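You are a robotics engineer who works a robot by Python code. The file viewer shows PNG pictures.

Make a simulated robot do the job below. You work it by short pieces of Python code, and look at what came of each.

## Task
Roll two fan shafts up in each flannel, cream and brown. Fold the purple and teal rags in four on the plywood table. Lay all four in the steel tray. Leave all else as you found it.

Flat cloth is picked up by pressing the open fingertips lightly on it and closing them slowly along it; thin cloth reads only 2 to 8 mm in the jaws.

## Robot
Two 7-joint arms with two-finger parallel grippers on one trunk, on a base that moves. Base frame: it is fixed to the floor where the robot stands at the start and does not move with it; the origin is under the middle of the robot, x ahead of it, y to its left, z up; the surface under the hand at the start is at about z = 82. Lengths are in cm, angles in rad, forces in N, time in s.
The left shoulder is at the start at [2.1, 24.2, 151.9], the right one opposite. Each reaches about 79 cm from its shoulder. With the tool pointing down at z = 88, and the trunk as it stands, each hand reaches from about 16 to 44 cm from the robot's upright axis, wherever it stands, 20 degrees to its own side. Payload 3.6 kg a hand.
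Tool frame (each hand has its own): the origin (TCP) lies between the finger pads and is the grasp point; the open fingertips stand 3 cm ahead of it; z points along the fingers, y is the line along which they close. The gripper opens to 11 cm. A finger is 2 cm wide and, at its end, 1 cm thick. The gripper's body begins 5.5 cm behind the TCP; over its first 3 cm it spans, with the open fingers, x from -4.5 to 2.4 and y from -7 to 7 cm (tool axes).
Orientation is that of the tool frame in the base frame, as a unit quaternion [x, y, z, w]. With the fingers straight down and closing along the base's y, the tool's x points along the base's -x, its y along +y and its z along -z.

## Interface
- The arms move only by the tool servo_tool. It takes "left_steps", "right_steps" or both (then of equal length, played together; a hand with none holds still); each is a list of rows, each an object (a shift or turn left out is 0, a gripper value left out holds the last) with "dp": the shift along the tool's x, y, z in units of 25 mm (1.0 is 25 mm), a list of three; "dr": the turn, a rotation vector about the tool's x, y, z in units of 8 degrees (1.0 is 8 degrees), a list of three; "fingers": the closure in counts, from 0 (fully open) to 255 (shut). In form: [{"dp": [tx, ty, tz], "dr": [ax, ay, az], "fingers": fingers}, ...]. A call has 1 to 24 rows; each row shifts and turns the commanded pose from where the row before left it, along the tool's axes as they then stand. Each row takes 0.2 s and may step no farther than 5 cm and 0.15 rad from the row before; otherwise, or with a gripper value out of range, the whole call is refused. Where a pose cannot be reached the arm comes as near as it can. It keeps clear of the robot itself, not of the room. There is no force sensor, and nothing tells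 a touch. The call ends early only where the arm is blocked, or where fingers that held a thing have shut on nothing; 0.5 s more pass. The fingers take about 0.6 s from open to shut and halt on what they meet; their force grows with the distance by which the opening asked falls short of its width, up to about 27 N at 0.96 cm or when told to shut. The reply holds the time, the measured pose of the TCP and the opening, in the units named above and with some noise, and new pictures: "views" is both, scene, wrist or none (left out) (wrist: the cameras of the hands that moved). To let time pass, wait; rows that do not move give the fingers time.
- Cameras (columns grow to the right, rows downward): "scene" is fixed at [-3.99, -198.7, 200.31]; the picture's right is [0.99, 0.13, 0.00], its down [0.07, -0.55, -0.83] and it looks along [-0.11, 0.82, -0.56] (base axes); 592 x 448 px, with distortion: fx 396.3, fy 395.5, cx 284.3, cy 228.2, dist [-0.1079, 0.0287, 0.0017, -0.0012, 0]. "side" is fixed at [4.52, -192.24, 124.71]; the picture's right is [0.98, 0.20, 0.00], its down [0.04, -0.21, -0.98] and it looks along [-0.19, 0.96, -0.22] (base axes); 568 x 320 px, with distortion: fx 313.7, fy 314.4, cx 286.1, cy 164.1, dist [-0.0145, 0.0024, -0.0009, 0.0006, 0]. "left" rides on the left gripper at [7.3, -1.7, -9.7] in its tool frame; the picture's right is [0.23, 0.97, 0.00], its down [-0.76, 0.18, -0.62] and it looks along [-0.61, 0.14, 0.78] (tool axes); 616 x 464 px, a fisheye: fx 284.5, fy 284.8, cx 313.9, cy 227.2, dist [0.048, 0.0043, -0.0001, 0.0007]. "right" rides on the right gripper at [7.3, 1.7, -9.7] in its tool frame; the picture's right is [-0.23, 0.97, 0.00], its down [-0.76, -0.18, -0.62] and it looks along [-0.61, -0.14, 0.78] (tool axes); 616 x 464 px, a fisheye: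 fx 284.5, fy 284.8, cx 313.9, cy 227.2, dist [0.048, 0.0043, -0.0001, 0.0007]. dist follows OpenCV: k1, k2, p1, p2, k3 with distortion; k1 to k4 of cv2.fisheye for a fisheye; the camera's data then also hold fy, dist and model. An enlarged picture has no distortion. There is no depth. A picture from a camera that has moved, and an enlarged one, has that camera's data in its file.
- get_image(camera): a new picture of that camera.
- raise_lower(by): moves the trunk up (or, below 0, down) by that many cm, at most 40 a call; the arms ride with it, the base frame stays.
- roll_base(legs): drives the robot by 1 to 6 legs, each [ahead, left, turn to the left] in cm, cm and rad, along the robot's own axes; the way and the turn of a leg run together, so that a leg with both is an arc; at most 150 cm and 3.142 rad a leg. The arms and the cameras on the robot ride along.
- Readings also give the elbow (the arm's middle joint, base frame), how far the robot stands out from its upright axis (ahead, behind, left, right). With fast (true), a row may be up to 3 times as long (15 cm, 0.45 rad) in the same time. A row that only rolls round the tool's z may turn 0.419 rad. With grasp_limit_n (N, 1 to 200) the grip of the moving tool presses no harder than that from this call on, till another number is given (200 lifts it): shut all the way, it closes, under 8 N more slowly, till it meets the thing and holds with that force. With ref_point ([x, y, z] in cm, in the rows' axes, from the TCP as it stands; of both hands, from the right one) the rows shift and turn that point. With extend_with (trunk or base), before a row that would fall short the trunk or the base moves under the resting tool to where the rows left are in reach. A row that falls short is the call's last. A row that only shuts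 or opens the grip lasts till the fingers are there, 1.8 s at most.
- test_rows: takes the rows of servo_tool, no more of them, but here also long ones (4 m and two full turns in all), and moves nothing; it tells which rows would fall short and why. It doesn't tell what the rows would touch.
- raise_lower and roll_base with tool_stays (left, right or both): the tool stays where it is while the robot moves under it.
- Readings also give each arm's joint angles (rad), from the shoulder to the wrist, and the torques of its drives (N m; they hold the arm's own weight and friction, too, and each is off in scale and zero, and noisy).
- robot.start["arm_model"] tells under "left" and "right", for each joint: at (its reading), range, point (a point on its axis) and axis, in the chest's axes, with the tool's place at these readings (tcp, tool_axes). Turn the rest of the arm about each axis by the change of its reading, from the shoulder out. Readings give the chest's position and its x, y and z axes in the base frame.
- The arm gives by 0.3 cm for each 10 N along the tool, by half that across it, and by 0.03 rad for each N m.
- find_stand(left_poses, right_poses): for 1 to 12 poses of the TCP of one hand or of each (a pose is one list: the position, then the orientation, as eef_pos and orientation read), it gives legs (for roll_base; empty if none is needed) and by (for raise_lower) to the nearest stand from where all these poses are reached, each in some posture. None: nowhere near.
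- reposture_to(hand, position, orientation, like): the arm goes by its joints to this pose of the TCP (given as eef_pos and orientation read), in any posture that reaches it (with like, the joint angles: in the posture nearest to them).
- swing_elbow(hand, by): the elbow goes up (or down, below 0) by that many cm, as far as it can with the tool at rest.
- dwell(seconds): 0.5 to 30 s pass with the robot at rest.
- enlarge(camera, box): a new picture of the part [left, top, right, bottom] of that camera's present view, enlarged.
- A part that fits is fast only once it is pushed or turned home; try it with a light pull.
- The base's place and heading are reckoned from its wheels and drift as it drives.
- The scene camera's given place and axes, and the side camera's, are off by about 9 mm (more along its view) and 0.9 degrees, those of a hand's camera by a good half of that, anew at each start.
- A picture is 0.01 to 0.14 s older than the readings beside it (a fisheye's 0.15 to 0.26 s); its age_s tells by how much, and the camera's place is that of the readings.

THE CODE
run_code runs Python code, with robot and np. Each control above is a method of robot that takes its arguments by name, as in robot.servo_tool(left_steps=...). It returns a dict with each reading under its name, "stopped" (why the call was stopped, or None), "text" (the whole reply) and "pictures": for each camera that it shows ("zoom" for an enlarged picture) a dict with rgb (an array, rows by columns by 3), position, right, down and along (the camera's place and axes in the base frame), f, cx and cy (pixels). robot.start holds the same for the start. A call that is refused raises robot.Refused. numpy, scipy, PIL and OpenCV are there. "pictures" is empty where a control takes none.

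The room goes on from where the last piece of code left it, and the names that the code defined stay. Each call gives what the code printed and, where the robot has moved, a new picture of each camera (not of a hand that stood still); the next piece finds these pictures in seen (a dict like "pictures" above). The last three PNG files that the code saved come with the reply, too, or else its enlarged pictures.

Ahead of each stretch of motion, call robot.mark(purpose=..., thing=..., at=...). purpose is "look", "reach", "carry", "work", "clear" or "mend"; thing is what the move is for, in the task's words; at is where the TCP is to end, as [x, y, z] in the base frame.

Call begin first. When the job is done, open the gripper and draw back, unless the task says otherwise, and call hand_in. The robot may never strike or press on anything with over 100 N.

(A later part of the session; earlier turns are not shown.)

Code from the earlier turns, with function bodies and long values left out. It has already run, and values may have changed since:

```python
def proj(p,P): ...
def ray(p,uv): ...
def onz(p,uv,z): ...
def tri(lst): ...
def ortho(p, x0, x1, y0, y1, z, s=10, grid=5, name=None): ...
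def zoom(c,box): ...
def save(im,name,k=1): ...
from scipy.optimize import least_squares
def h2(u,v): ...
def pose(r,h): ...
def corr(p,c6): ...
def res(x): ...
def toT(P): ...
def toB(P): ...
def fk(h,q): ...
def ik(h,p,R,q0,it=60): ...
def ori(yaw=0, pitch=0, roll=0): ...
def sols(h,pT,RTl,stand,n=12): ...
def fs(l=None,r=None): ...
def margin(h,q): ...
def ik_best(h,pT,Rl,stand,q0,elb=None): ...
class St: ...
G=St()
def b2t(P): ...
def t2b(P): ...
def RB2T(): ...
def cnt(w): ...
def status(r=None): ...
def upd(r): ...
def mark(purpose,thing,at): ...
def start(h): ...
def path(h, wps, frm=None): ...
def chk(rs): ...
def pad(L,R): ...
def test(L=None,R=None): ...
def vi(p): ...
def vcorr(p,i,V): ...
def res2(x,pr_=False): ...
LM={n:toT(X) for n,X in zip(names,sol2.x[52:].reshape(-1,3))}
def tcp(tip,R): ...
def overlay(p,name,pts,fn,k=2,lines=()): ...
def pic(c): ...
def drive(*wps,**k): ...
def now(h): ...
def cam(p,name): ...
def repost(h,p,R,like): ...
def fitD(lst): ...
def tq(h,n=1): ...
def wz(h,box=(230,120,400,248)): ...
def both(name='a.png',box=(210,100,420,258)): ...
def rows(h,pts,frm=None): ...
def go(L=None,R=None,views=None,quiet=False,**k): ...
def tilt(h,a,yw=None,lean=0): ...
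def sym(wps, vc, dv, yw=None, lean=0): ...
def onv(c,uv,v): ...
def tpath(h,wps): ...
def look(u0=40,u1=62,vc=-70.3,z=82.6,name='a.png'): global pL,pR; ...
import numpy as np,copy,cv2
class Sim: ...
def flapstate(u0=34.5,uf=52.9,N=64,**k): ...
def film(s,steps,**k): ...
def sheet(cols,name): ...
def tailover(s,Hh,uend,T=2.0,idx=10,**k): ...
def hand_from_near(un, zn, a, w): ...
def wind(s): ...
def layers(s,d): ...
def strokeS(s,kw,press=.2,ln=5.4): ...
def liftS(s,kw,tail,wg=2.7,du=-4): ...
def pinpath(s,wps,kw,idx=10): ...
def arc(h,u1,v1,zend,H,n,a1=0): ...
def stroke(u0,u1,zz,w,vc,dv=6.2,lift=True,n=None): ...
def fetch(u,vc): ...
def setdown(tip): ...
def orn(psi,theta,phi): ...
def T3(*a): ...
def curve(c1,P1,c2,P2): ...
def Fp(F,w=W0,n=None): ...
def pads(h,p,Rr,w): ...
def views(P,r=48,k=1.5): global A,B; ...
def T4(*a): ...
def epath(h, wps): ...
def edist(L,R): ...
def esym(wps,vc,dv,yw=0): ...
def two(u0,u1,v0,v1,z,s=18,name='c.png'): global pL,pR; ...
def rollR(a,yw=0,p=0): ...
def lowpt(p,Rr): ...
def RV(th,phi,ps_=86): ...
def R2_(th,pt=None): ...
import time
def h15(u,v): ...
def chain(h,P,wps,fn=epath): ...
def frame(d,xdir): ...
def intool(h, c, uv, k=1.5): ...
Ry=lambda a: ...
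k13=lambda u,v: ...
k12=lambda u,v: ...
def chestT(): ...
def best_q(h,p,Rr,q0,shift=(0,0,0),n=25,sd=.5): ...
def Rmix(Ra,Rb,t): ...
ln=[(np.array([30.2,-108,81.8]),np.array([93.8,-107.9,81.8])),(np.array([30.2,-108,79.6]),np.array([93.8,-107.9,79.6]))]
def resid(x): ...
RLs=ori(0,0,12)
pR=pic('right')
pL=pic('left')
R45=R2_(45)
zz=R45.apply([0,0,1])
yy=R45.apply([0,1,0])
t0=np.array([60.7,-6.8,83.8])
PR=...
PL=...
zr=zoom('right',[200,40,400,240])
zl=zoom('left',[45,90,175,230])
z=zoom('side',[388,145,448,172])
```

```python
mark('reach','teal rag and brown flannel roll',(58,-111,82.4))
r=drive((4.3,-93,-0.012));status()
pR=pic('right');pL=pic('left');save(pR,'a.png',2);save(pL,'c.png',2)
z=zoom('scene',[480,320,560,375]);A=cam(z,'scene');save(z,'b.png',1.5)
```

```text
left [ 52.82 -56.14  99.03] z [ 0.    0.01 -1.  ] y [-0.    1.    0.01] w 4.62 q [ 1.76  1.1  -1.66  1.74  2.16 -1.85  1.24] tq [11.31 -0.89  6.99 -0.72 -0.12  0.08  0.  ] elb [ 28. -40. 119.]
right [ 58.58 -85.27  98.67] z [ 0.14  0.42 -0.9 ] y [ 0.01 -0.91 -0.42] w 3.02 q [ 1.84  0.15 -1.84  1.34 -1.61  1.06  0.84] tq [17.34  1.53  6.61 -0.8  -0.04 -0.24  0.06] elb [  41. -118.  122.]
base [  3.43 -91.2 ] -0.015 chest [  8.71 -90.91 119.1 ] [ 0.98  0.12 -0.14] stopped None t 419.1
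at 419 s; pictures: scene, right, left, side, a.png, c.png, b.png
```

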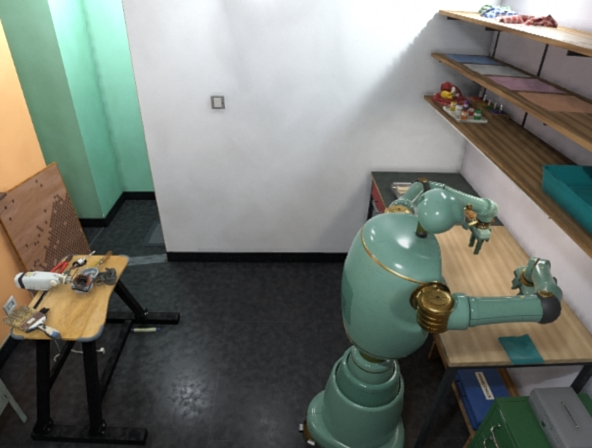

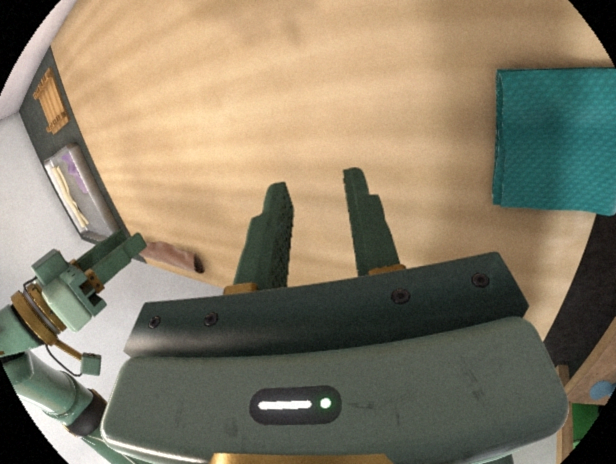

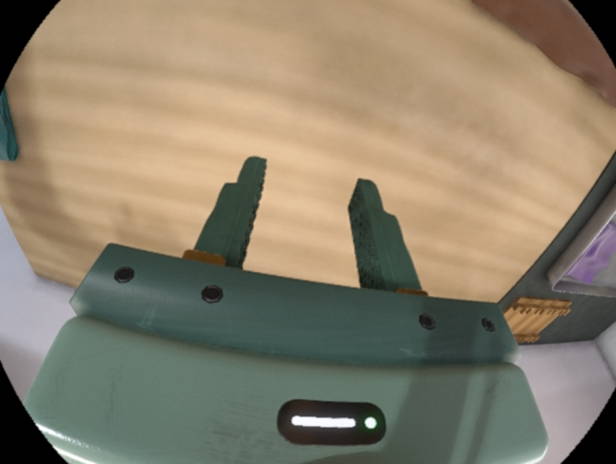

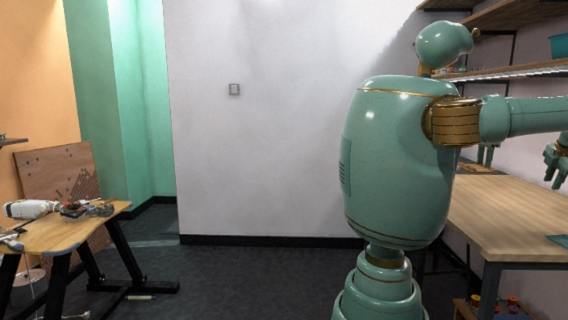

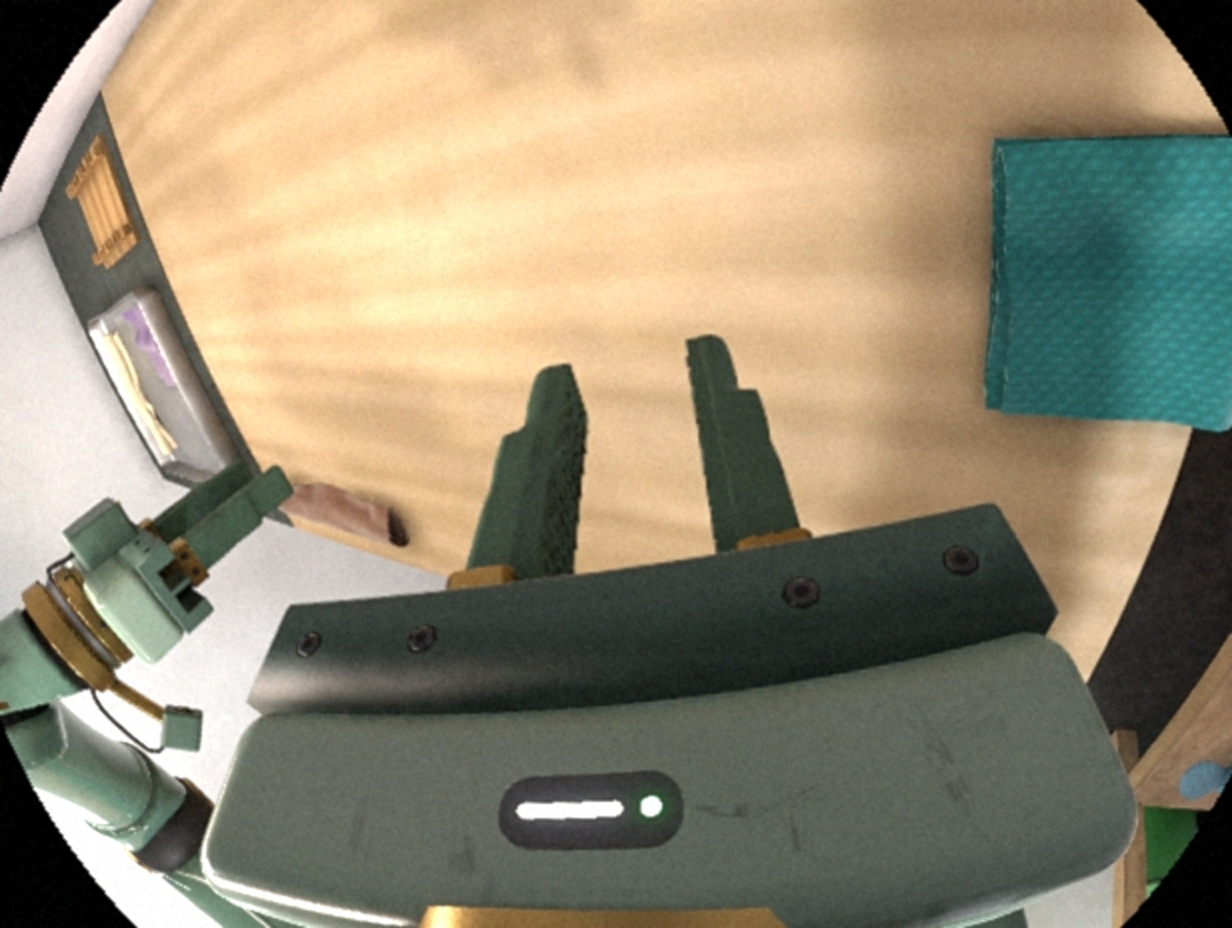

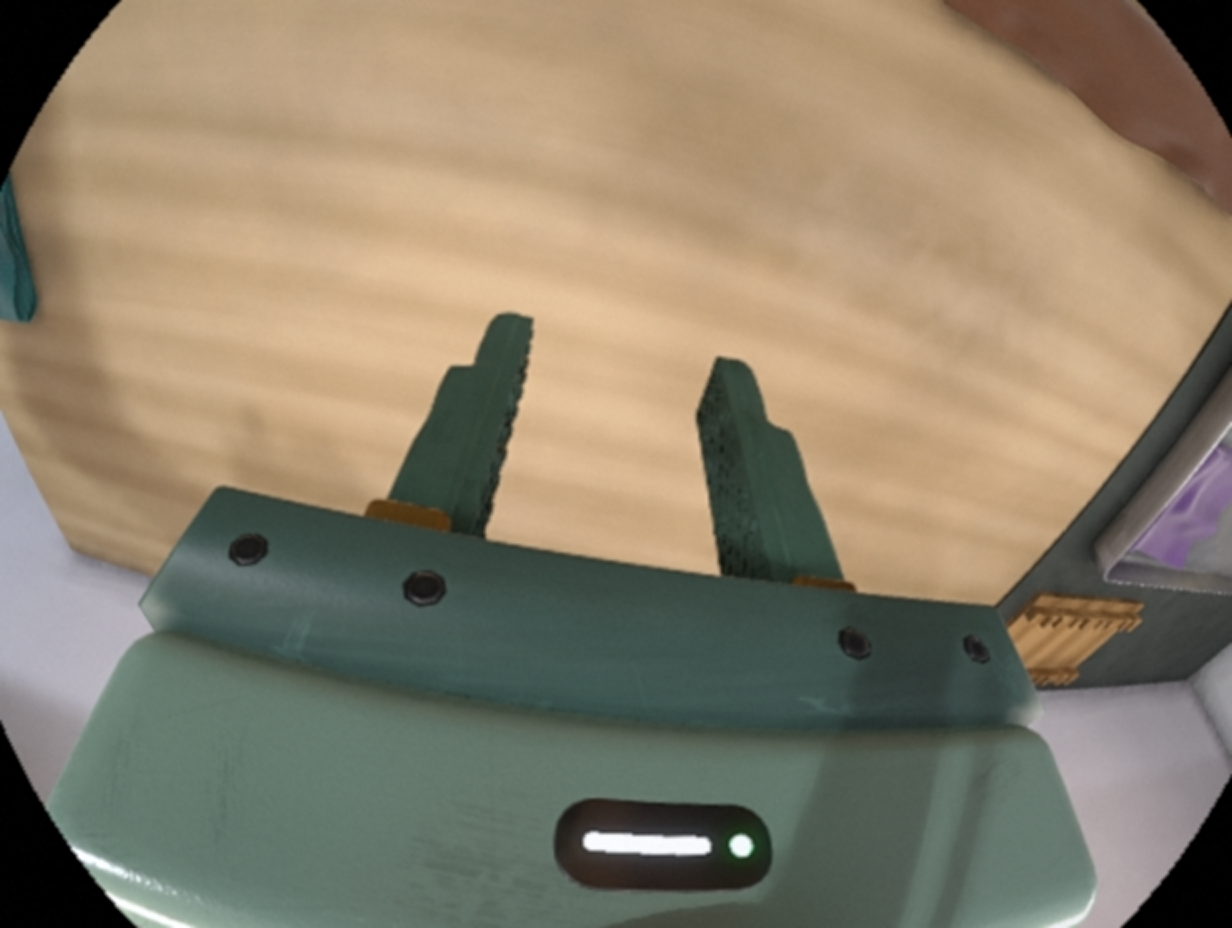

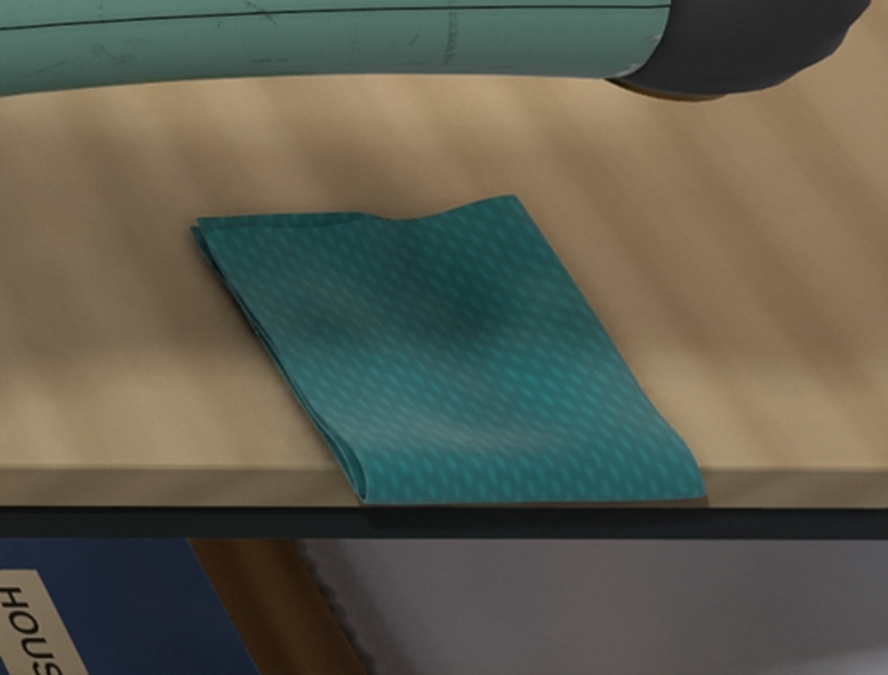

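```python
D0=G.D.copy()
def resid(x):
    G.D=x;cl=cam(pL,'left');cr=cam(pR,'right');r=[]
    r+=list(onz(cr,h2(985,407),82.1)[0][:2]-[53.1,-97.15])
    for uv in[(1190,432),(1150,560),(1092,675)]: r.append(onz(cr,h2(*uv),81.8)[0][1]+107.95)
    r+=list((proj(cl,np.array([LM['T6']]))[0]-h2(75,551))*.15)+list((proj(cr,np.array([LM['T3']]))[0]-h2(101,90))*.15)
    for uv in[(1225,310),(1100,480),(1005,600)]:
        P=onz(cl,h2(*uv),81.8)[0];r.append(.4*(P[1]-np.interp(P[0],[30,94],[-15.94,-16.58])))
    for uv in[(300,527),(440,570)]: r.append(.5*(onz(cr,h2(*uv),81.8)[0][0]-30.07))
    return np.r_[r,(x[2]-D0[2])/.02]
s=least_squares(resid,D0,x_scale=[1,1,.01],loss='soft_l1',f_scale=.3);G.D=s.x.copy();G.cmd={};print(D0,G.D,np.round(resid(s.x),2))
status()
z=zoom('side',[395,165,445,195]);B=cam(z,'side');save(z,'a.png',1.5)
zr=zoom('right',[135,230,215,285]);save(zr,'b.png',1.5)
```

```text
[-1.    0.54 -0.  ] [-0.25 -1.56  0.  ] [-0.64  0.18  0.08 -0.22  0.06 -0.   -0.1   0.24 -0.07 -0.36 -0.54  0.08  0.34  0.41  0.27]
left [ 53.68 -58.22  99.03] z [ 0.    0.01 -1.  ] y [-0.01  1.    0.01] w 4.62 q [ 1.76  1.1  -1.66  1.74  2.16 -1.85  1.24] tq [11.31 -0.89  6.99 -0.72 -0.12  0.08  0.  ] elb [ 29. -43. 119.]
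right [ 59.61 -87.32  98.67] z [ 0.13  0.42 -0.9 ] y [ 0.01 -0.91 -0.42] w 3.02 q [ 1.84  0.15 -1.84  1.34 -1.61  1.06  0.84] tq [17.34  1.53  6.61 -0.8  -0.04 -0.24  0.06] elb [  43. -120.  122.]
base [  4.49 -93.54] -0.009 chest [  9.76 -93.23 119.1 ] [ 0.98  0.12 -0.14] stopped None t 419.1
at 419 s; pictures: a.png, b.png
```

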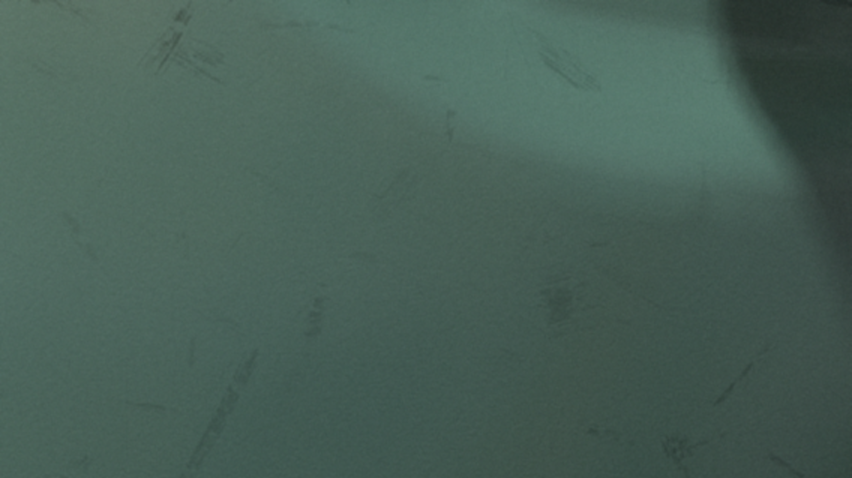

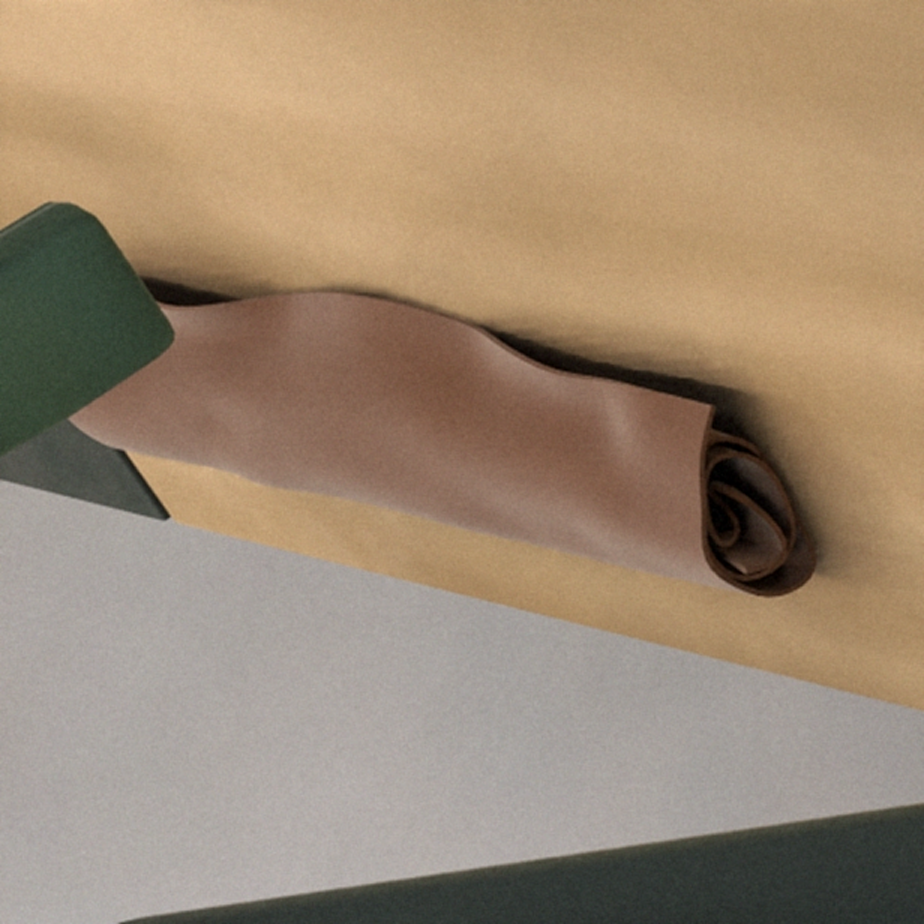

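```python
PT=12;YW2=1.5
PR=tpath('right',[(5,(59,-103,94.5),R2_(38,10),None),(5,(57.8,-114,88),R2_(62),3.4),(4,(57.4,-113.0,82.5),R2_(83),3.4)])
PL=tpath('left',[(8,(42.5,-42,95.5),ori(-52),7),(6,(37,-33.3,91.5),tilt('left',0,0,0),8.4)])
test(L=PL,R=PR);print([lowpt(p,R).tolist() for p,R,w in PR[::2]])
PR2=chain('right',PR,[(3,(58.4,-108.4,82.15),R2_(85),2.8)],tpath);test(R=PR2)
```

```text
left 14 (np.float64(2.84), np.float64(0.115)) right 14 (np.float64(4.01), np.float64(0.092)) every row is in reach
[[54.3, -99.8, 99.6], [53.8, -107.2, 98.0], [53.4, -113.3, 96.2], [52.7, -119.2, 92.4], [52.1, -123.5, 87.6], [51.7, -123.7, 83.1], [51.5, -122.4, 78.6]]
right 17 (np.float64(4.01), np.float64(0.092)) every row is in reach
at 419 s; pictures: scene, side
```

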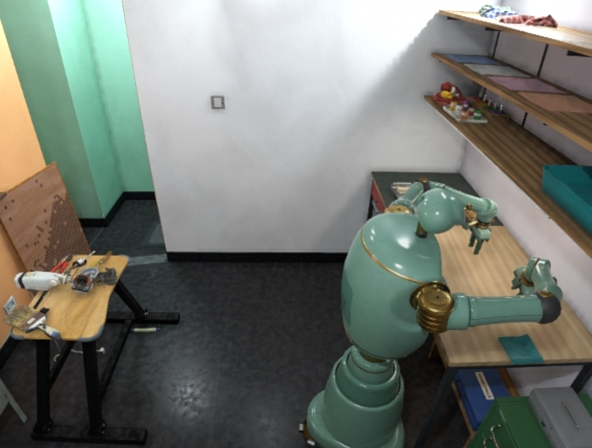

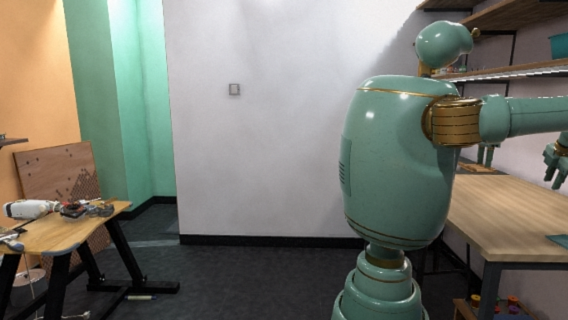

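```python
mark('reach','teal rag and brown flannel roll',PR[-1][0])
r=go(L=PL,R=PR);status()
z=zoom('scene',[485,325,555,378]);A=cam(z,'scene');p,Rr=now('right');overlay(A,'scene',[],'b.png',1.5,lines=ln+pads('right',p,Rr,r['right_grip_width']))
zr=zoom('right',[230,50,410,290]);ZR=cam(zr,'right');overlay(ZR,'right',[],'a.png',1.5,lines=ln+pads('right',p,Rr,r['right_grip_width']))
pL=pic('left');save(np.hstack([cv2.resize(pL['rgb'],None,fx=1.3,fy=1.3)[:600],ortho(cam(pL,'left'),27,47,-49,-21,83.4,s=30,grid=2)[:600]]),'c.png')
```

```text
left err [ 0.02  0.03 -0.06] 0.2 w 8.42
right err [-0.03 -0.03  0.04] 0.3 w 3.42
left [ 37.02 -33.27  94.44] z [-0.  0. -1.] y [ 1. -0. -0.] w 8.42 q [ 1.64  1.77 -1.68  1.68  2.07 -1.67 -1.14] tq [ 3.3   1.01  7.24 -0.57 -0.24 -0.06  0.06] elb [  9. -38. 119.]
right [  56.83 -115.96   82.9 ] z [ 0.19  0.97 -0.12] y [ 0.   -0.12 -0.99] w 3.42 q [ 0.92  0.74 -1.29  0.94 -0.61  1.39 -0.98] tq [13.27  6.91  4.98  2.61  0.65  0.66  0.05] elb [  29. -137.  102.]
base [  4.48 -93.51] -0.009 chest [  9.79 -93.21 119.11] [ 0.98  0.12 -0.14] stopped None t 422.5
at 422 s; pictures: scene, right, left, side, b.png, a.png, c.png
```

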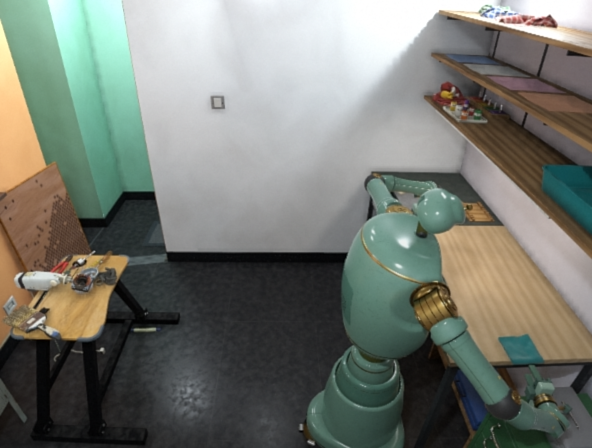

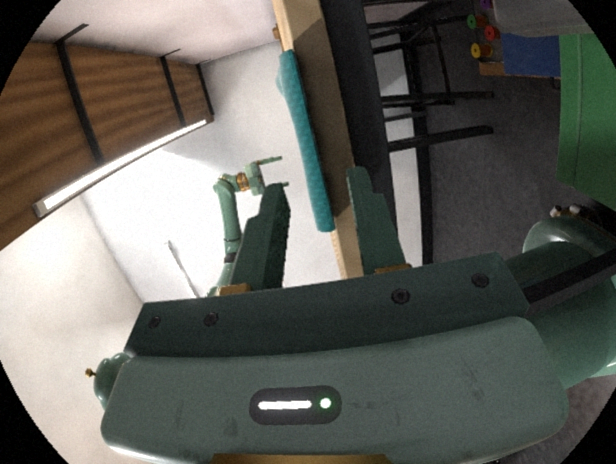

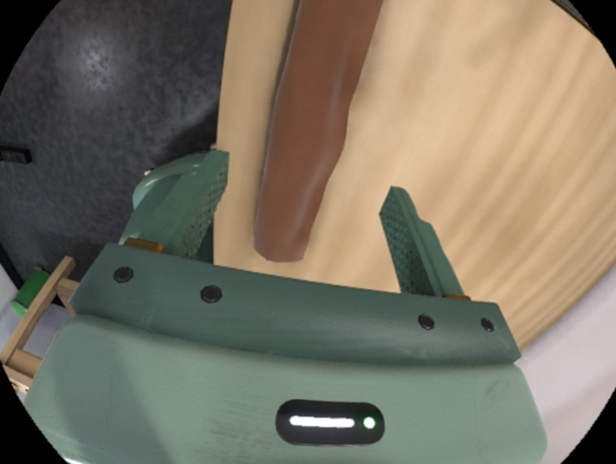

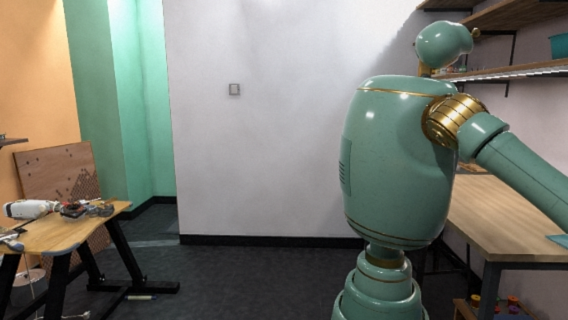

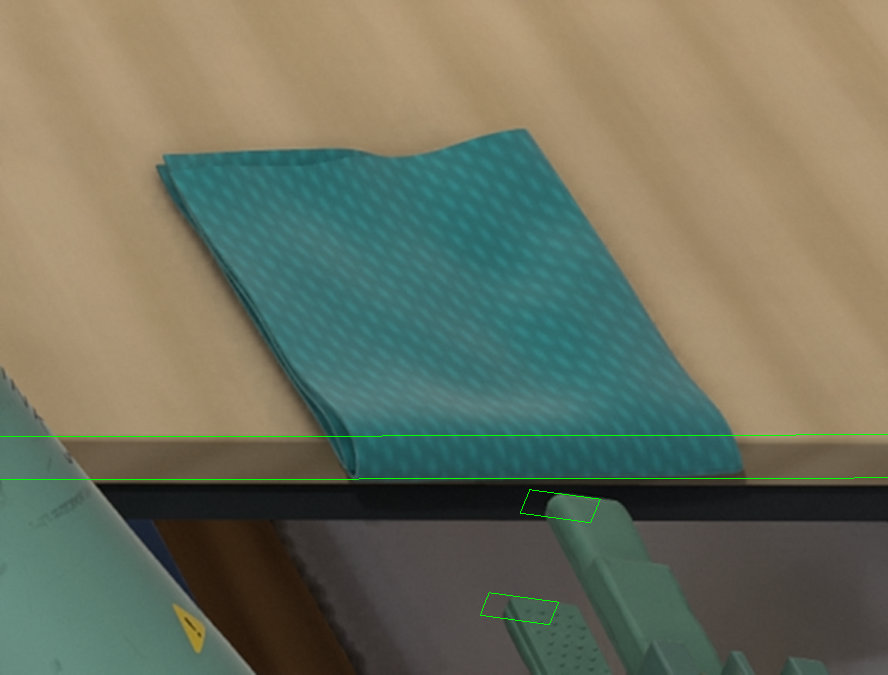

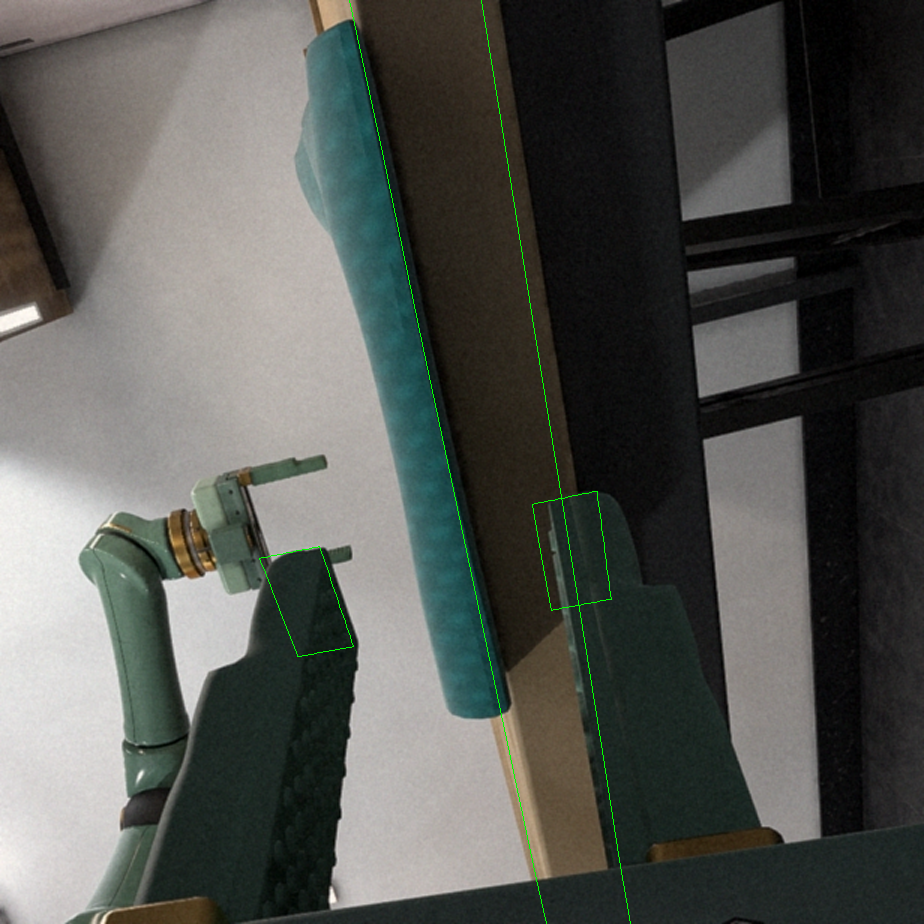

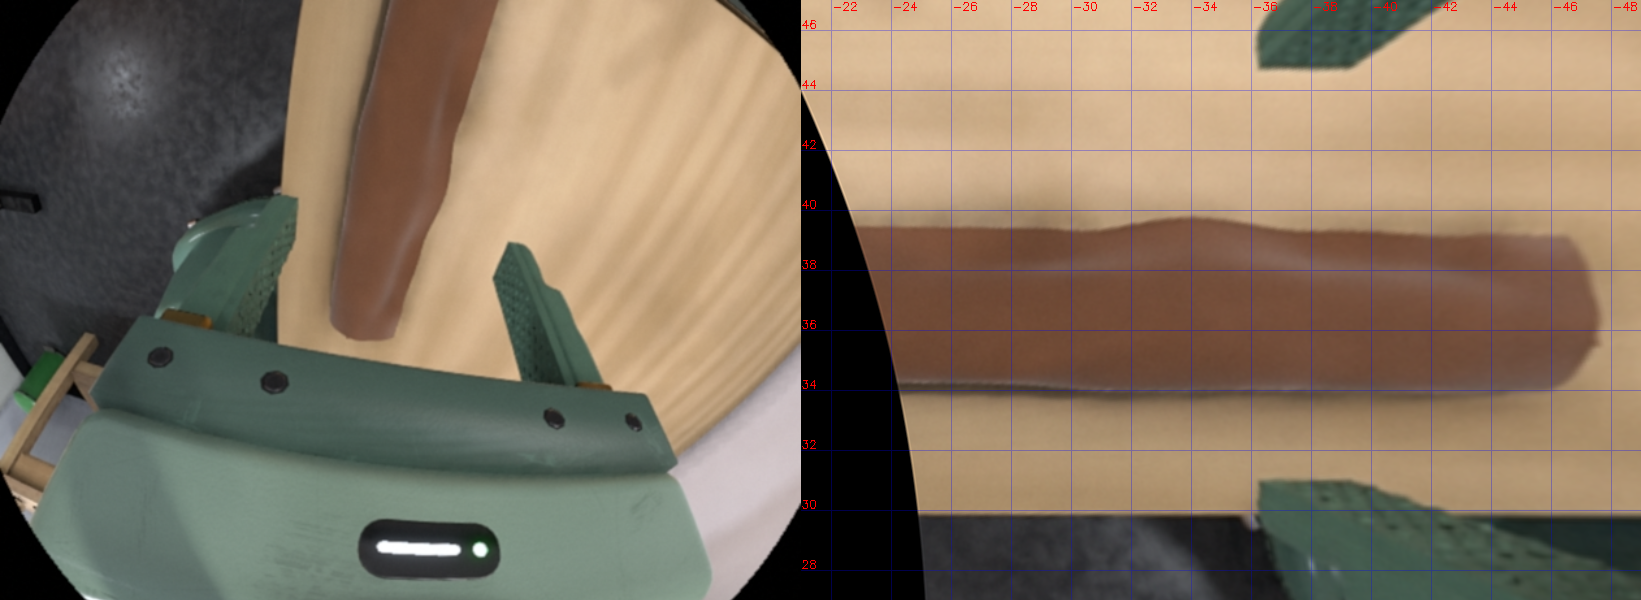

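```python
G.D[0]+=.65;G.cmd={}
print(now('right')[0],now('left')[0])
Rq=R2_(85);RL=tilt('left',0,-.5,0)
PR=tpath('right',[(5,(58.4,-108.36,82.1),Rq,2.8)])
PL=tpath('left',[(2,(37.1,-33.3,87),RL,8.4),(3,(37.0,-33.3,82.15),RL,8.4)])
mark('reach','teal rag and brown flannel roll',PR[-1][0])
r=go(L=PL,R=PR);status()
z=zoom('scene',[485,325,555,378]);A=cam(z,'scene');p,Rr=now('right');overlay(A,'scene',[],'b.png',1.5,lines=ln+pads('right',p,Rr,r['right_grip_width']))
zr=zoom('right',[240,90,400,260]);ZR=cam(zr,'right');save((np.clip(zr['rgb']/160,0,1)**.7*255).astype(np.uint8),'a.png',1.5)
zl=zoom('left',[150,20,470,280]);ZL=cam(zl,'left');save(zl,'c.png',1.3)
```

```text
[  57.48 -115.96   82.9 ] [ 37.67 -33.27  94.44]
left err [0.03 0.04 0.02] 0.3 w 8.42
right err [ 0.01  0.11 -0.03] 0.2 w 2.82
left [ 37.03 -33.26  85.17] z [ 0.01 -0.   -1.  ] y [ 1.   -0.01  0.01] w 8.42 q [ 1.62  1.69 -1.96  1.6   1.92 -1.27 -1.3 ] tq [ 3.38  0.8   6.38 -1.17 -0.03 -0.01  0.04] elb [ 12. -38. 118.]
right [  57.86 -111.19   82.33] z [ 0.18  0.98 -0.09] y [ 0.   -0.09 -1.  ] w 2.82 q [ 0.9   0.66 -1.28  0.95 -0.58  1.32 -0.95] tq [13.99  5.72  4.94  2.99  0.68  0.74  0.02] elb [  31. -134.  100.]
base [  5.14 -93.51] -0.009 chest [ 10.44 -93.18 119.09] [ 0.98  0.12 -0.14] stopped None t 424.2
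at 424 s; pictures: scene, right, left, side, b.png, a.png, c.png
```

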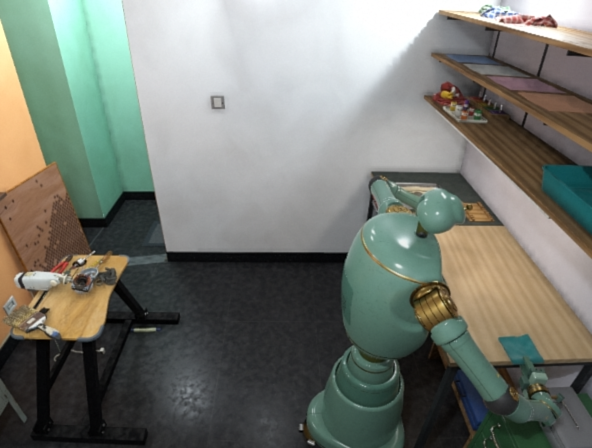

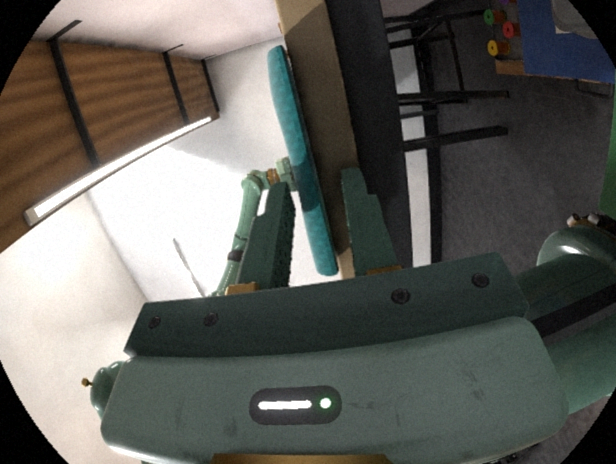

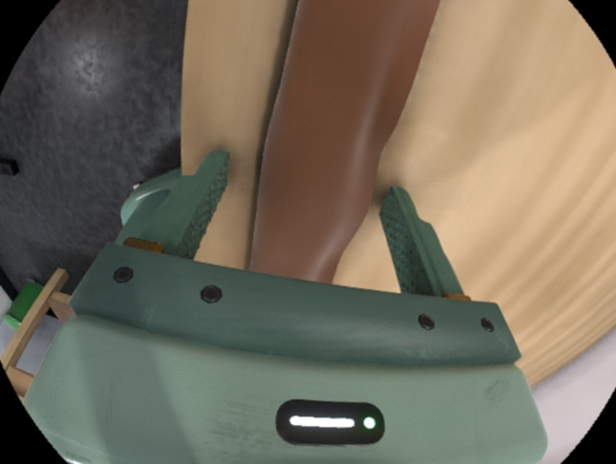

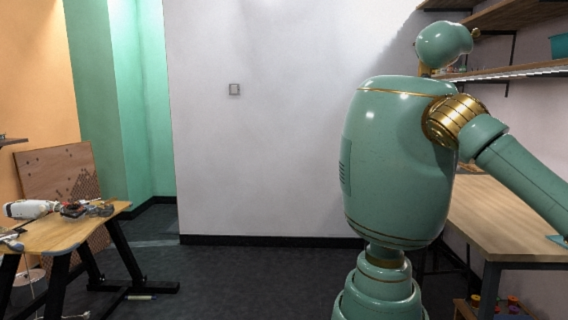

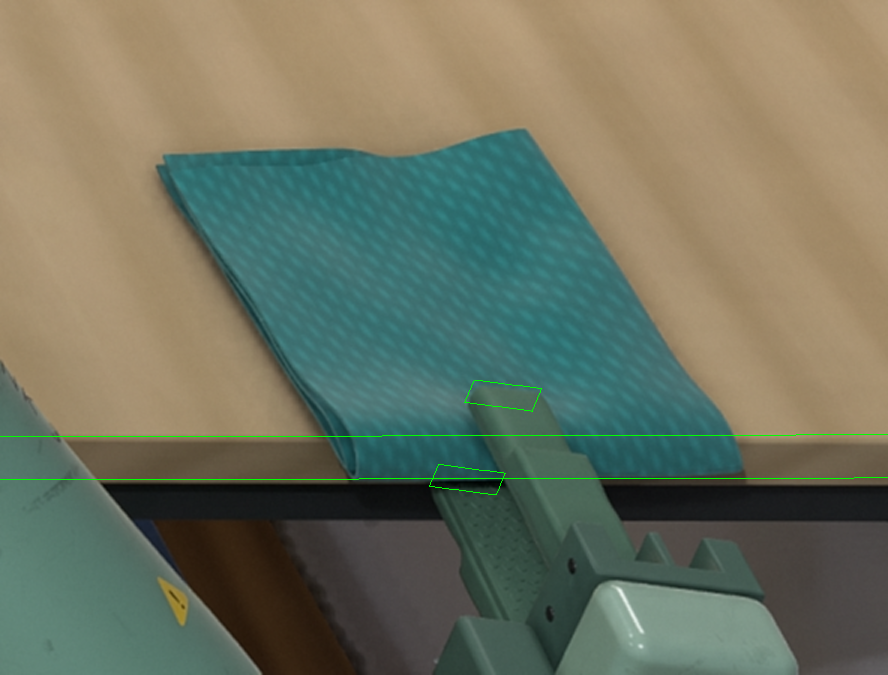

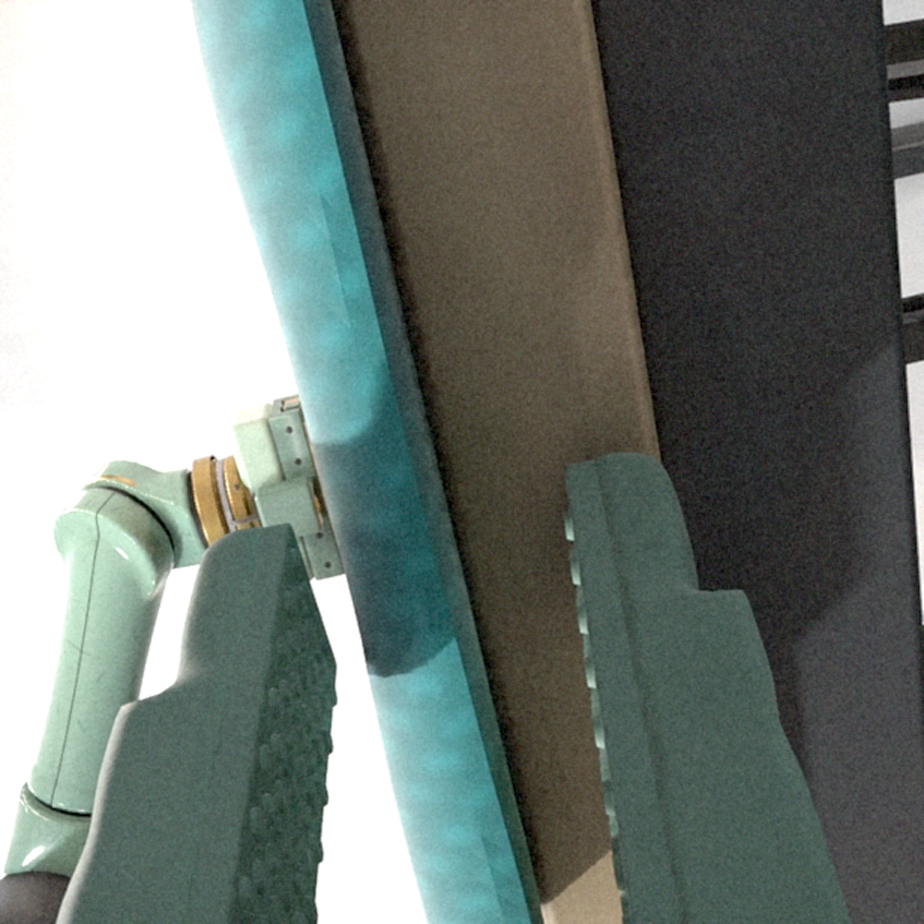

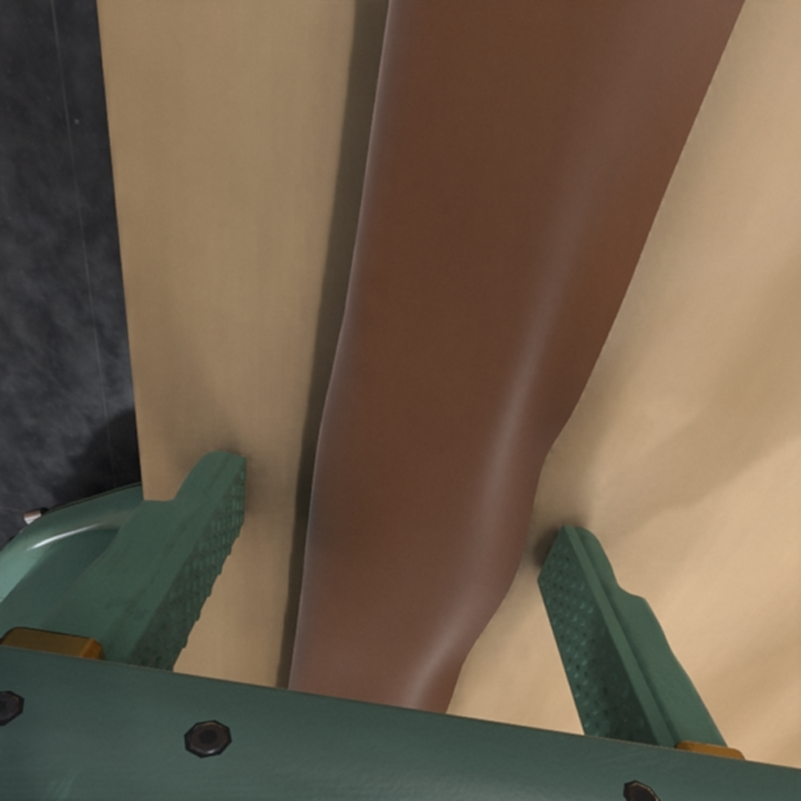

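```python
pl=tcp((36.9,-33.3,82.1),RL);pr=tcp((58.4,-108.36,82.15),Rq)
r=go(L=[(pl,RL,6.4),(pl,RL,4.6),(pl,RL,0)],R=[(pr,Rq,2.2),(pr,Rq,1.3),(pr,Rq,0)],grasp_limit_n=16);status()
z=zoom('scene',[492,328,552,375]);A=cam(z,'scene');save(z,'b.png',1.5)
zr=zoom('right',[230,40,410,260]);ZR=cam(zr,'right');save((np.clip(zr['rgb']/160,0,1)**.7*255).astype(np.uint8),'a.png',1.5)
zl=zoom('left',[150,20,470,280]);ZL=cam(zl,'left');save(zl,'c.png',1.3)
```

```text
left err [0.1  0.04 0.05] 0.2 w 2.98
right err [-0.04  0.07 -0.06] 0.3 w 0.49
left [ 37.   -33.26  85.15] z [ 0. -0. -1.] y [ 1.   -0.01  0.  ] w 2.98 q [ 1.62  1.69 -1.96  1.6   1.92 -1.27 -1.3 ] tq [ 3.74  0.9   5.9  -0.85 -0.1   0.02  0.01] elb [ 12. -38. 118.]
right [  57.81 -111.23   82.35] z [ 0.18  0.98 -0.08] y [ 0.   -0.08 -1.  ] w 0.49 q [ 0.9   0.66 -1.28  0.95 -0.58  1.32 -0.95] tq [12.52  5.94  4.39  2.44  0.41  0.62  0.  ] elb [  31. -135.  100.]
base [  5.14 -93.51] -0.009 chest [ 10.42 -93.2  119.09] [ 0.98  0.12 -0.14] stopped None t 427.0
at 427 s; pictures: scene, right, left, side, b.png, a.png, c.png
```

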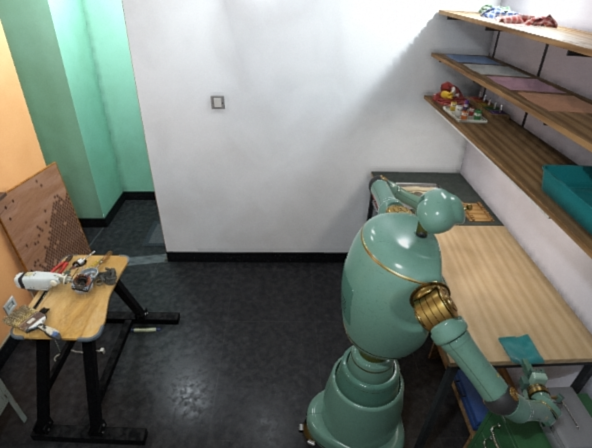

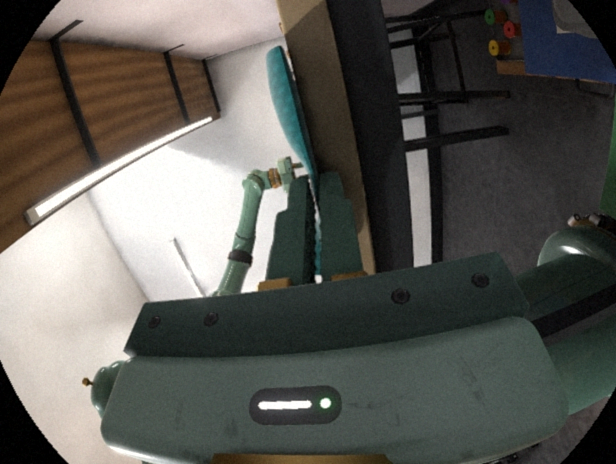

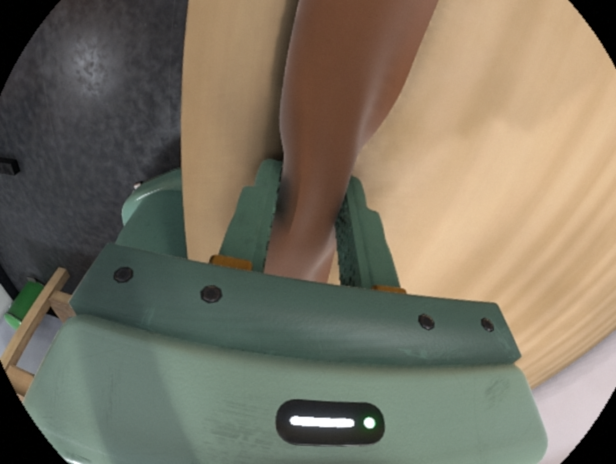

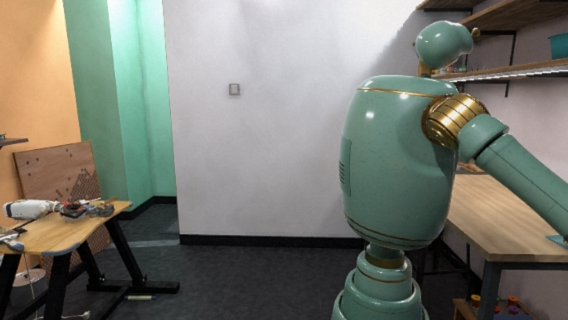

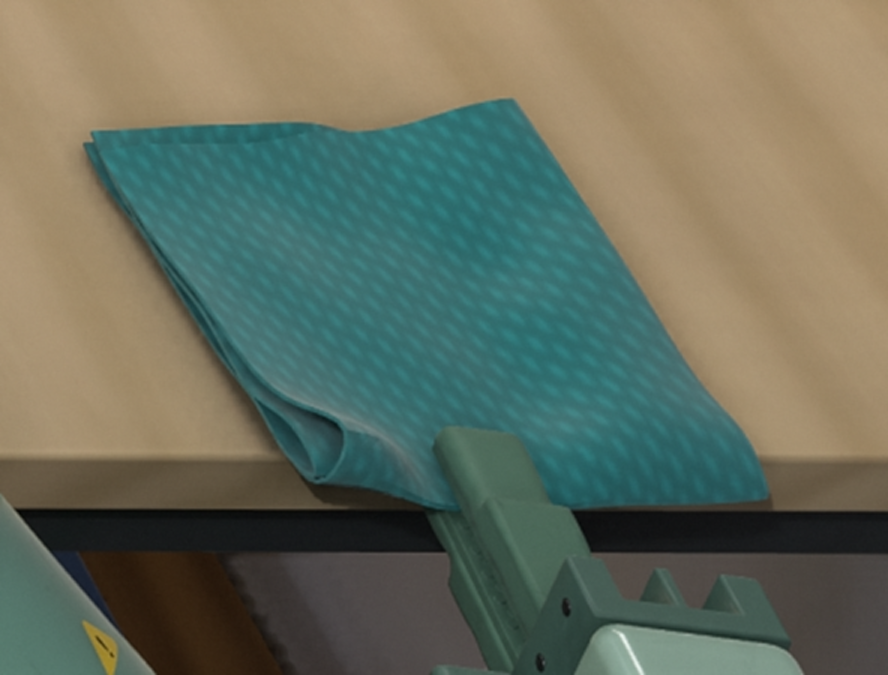

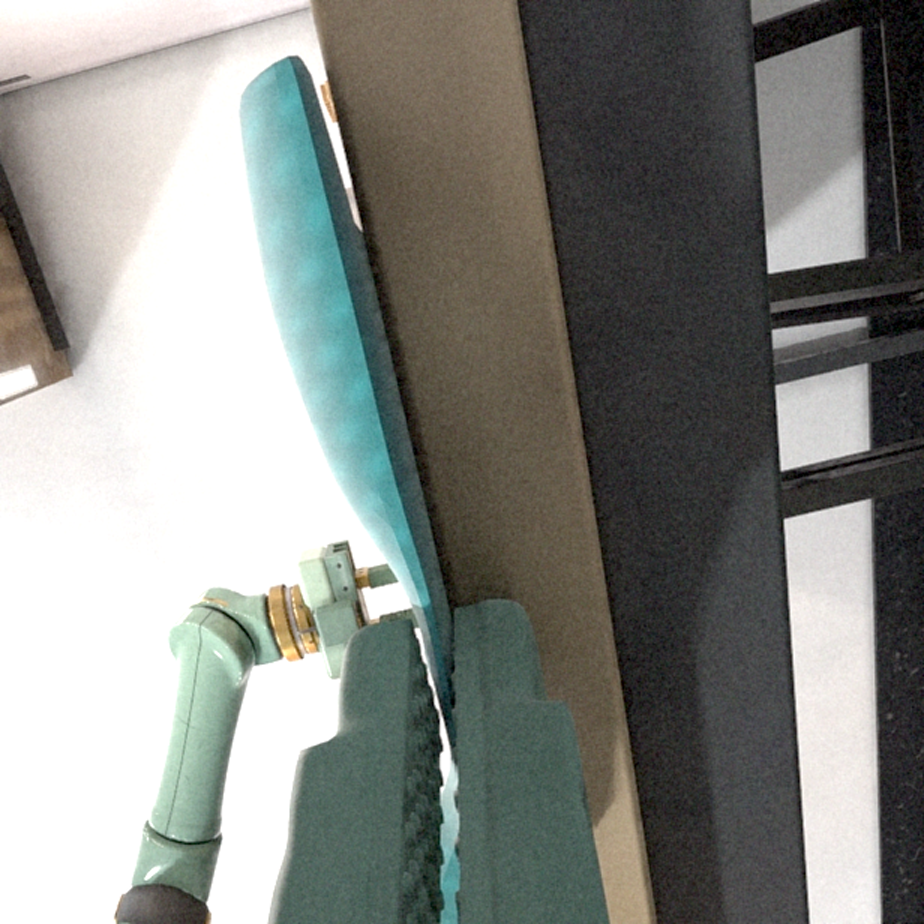

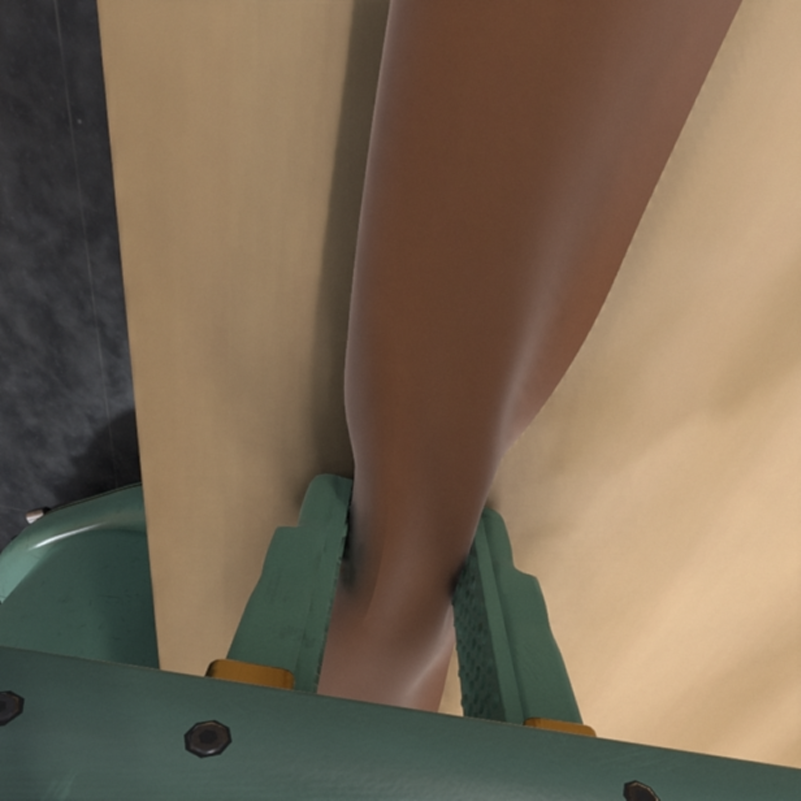

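```python
PR=tpath('right',[(4,(58.4,-109,87),R2_(64),None),(4,(58,-108.5,94),R2_(38),None),(4,(55,-99,100),R2_(22),None),(5,(50.5,-83,101),R2_(20),None)])
PL=tpath('left',[(4,(37.2,-33.6,88),tilt('left',0,2,0),None),(6,(44,-44,95),ori(-48),None),(7,(56,-60,97),ori(0),None)])
test(L=PL,R=PR)
mark('carry','teal rag and brown flannel roll',PR[-1][0])
r=go(L=PL,R=PR);status()
time.sleep(.5)
z=zoom('scene',[440,220,550,330]);A=cam(z,'scene');save(z,'b.png',2)
z=zoom('side',[460,135,567,225]);B=cam(z,'side');save(z,'a.png',2)
pR=pic('right');pL=pic('left');save(np.hstack([pL['rgb'],pR['rgb']]),'c.png',1.3)
```

```text
left 17 (np.float64(3.23), np.float64(0.12)) right 17 (np.float64(3.72), np.float64(0.113)) every row is in reach
left err [ 0.03 -0.02  0.17] 0.1 w 2.86
right err [-0.17  0.11 -0.07] 0.3 w 0.45
left [ 56.03 -60.02 100.17] z [ 0. -0. -1.] y [ 0.  1. -0.] w 2.86 q [ 1.78  1.03 -1.64  1.68  2.2  -1.88  1.26] tq [14.24 -1.86  8.06 -1.01  0.02 -0.07  0.06] elb [ 32. -44. 120.]
right [ 49.73 -83.91 103.69] z [ 0.2   0.34 -0.92] y [ 0.03 -0.94 -0.34] w 0.45 q [ 2.08  0.1  -1.87  1.73 -1.75  1.07  1.34] tq [14.08  3.12  6.98 -1.8  -0.11 -0.11 -0.01] elb [  42. -118.  129.]
base [  5.13 -93.51] -0.009 chest [ 10.41 -93.19 119.1 ] [ 0.98  0.12 -0.14] stopped None t 431.1
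at 434 s; pictures: scene, right, left, side, b.png, a.png, c.png
```

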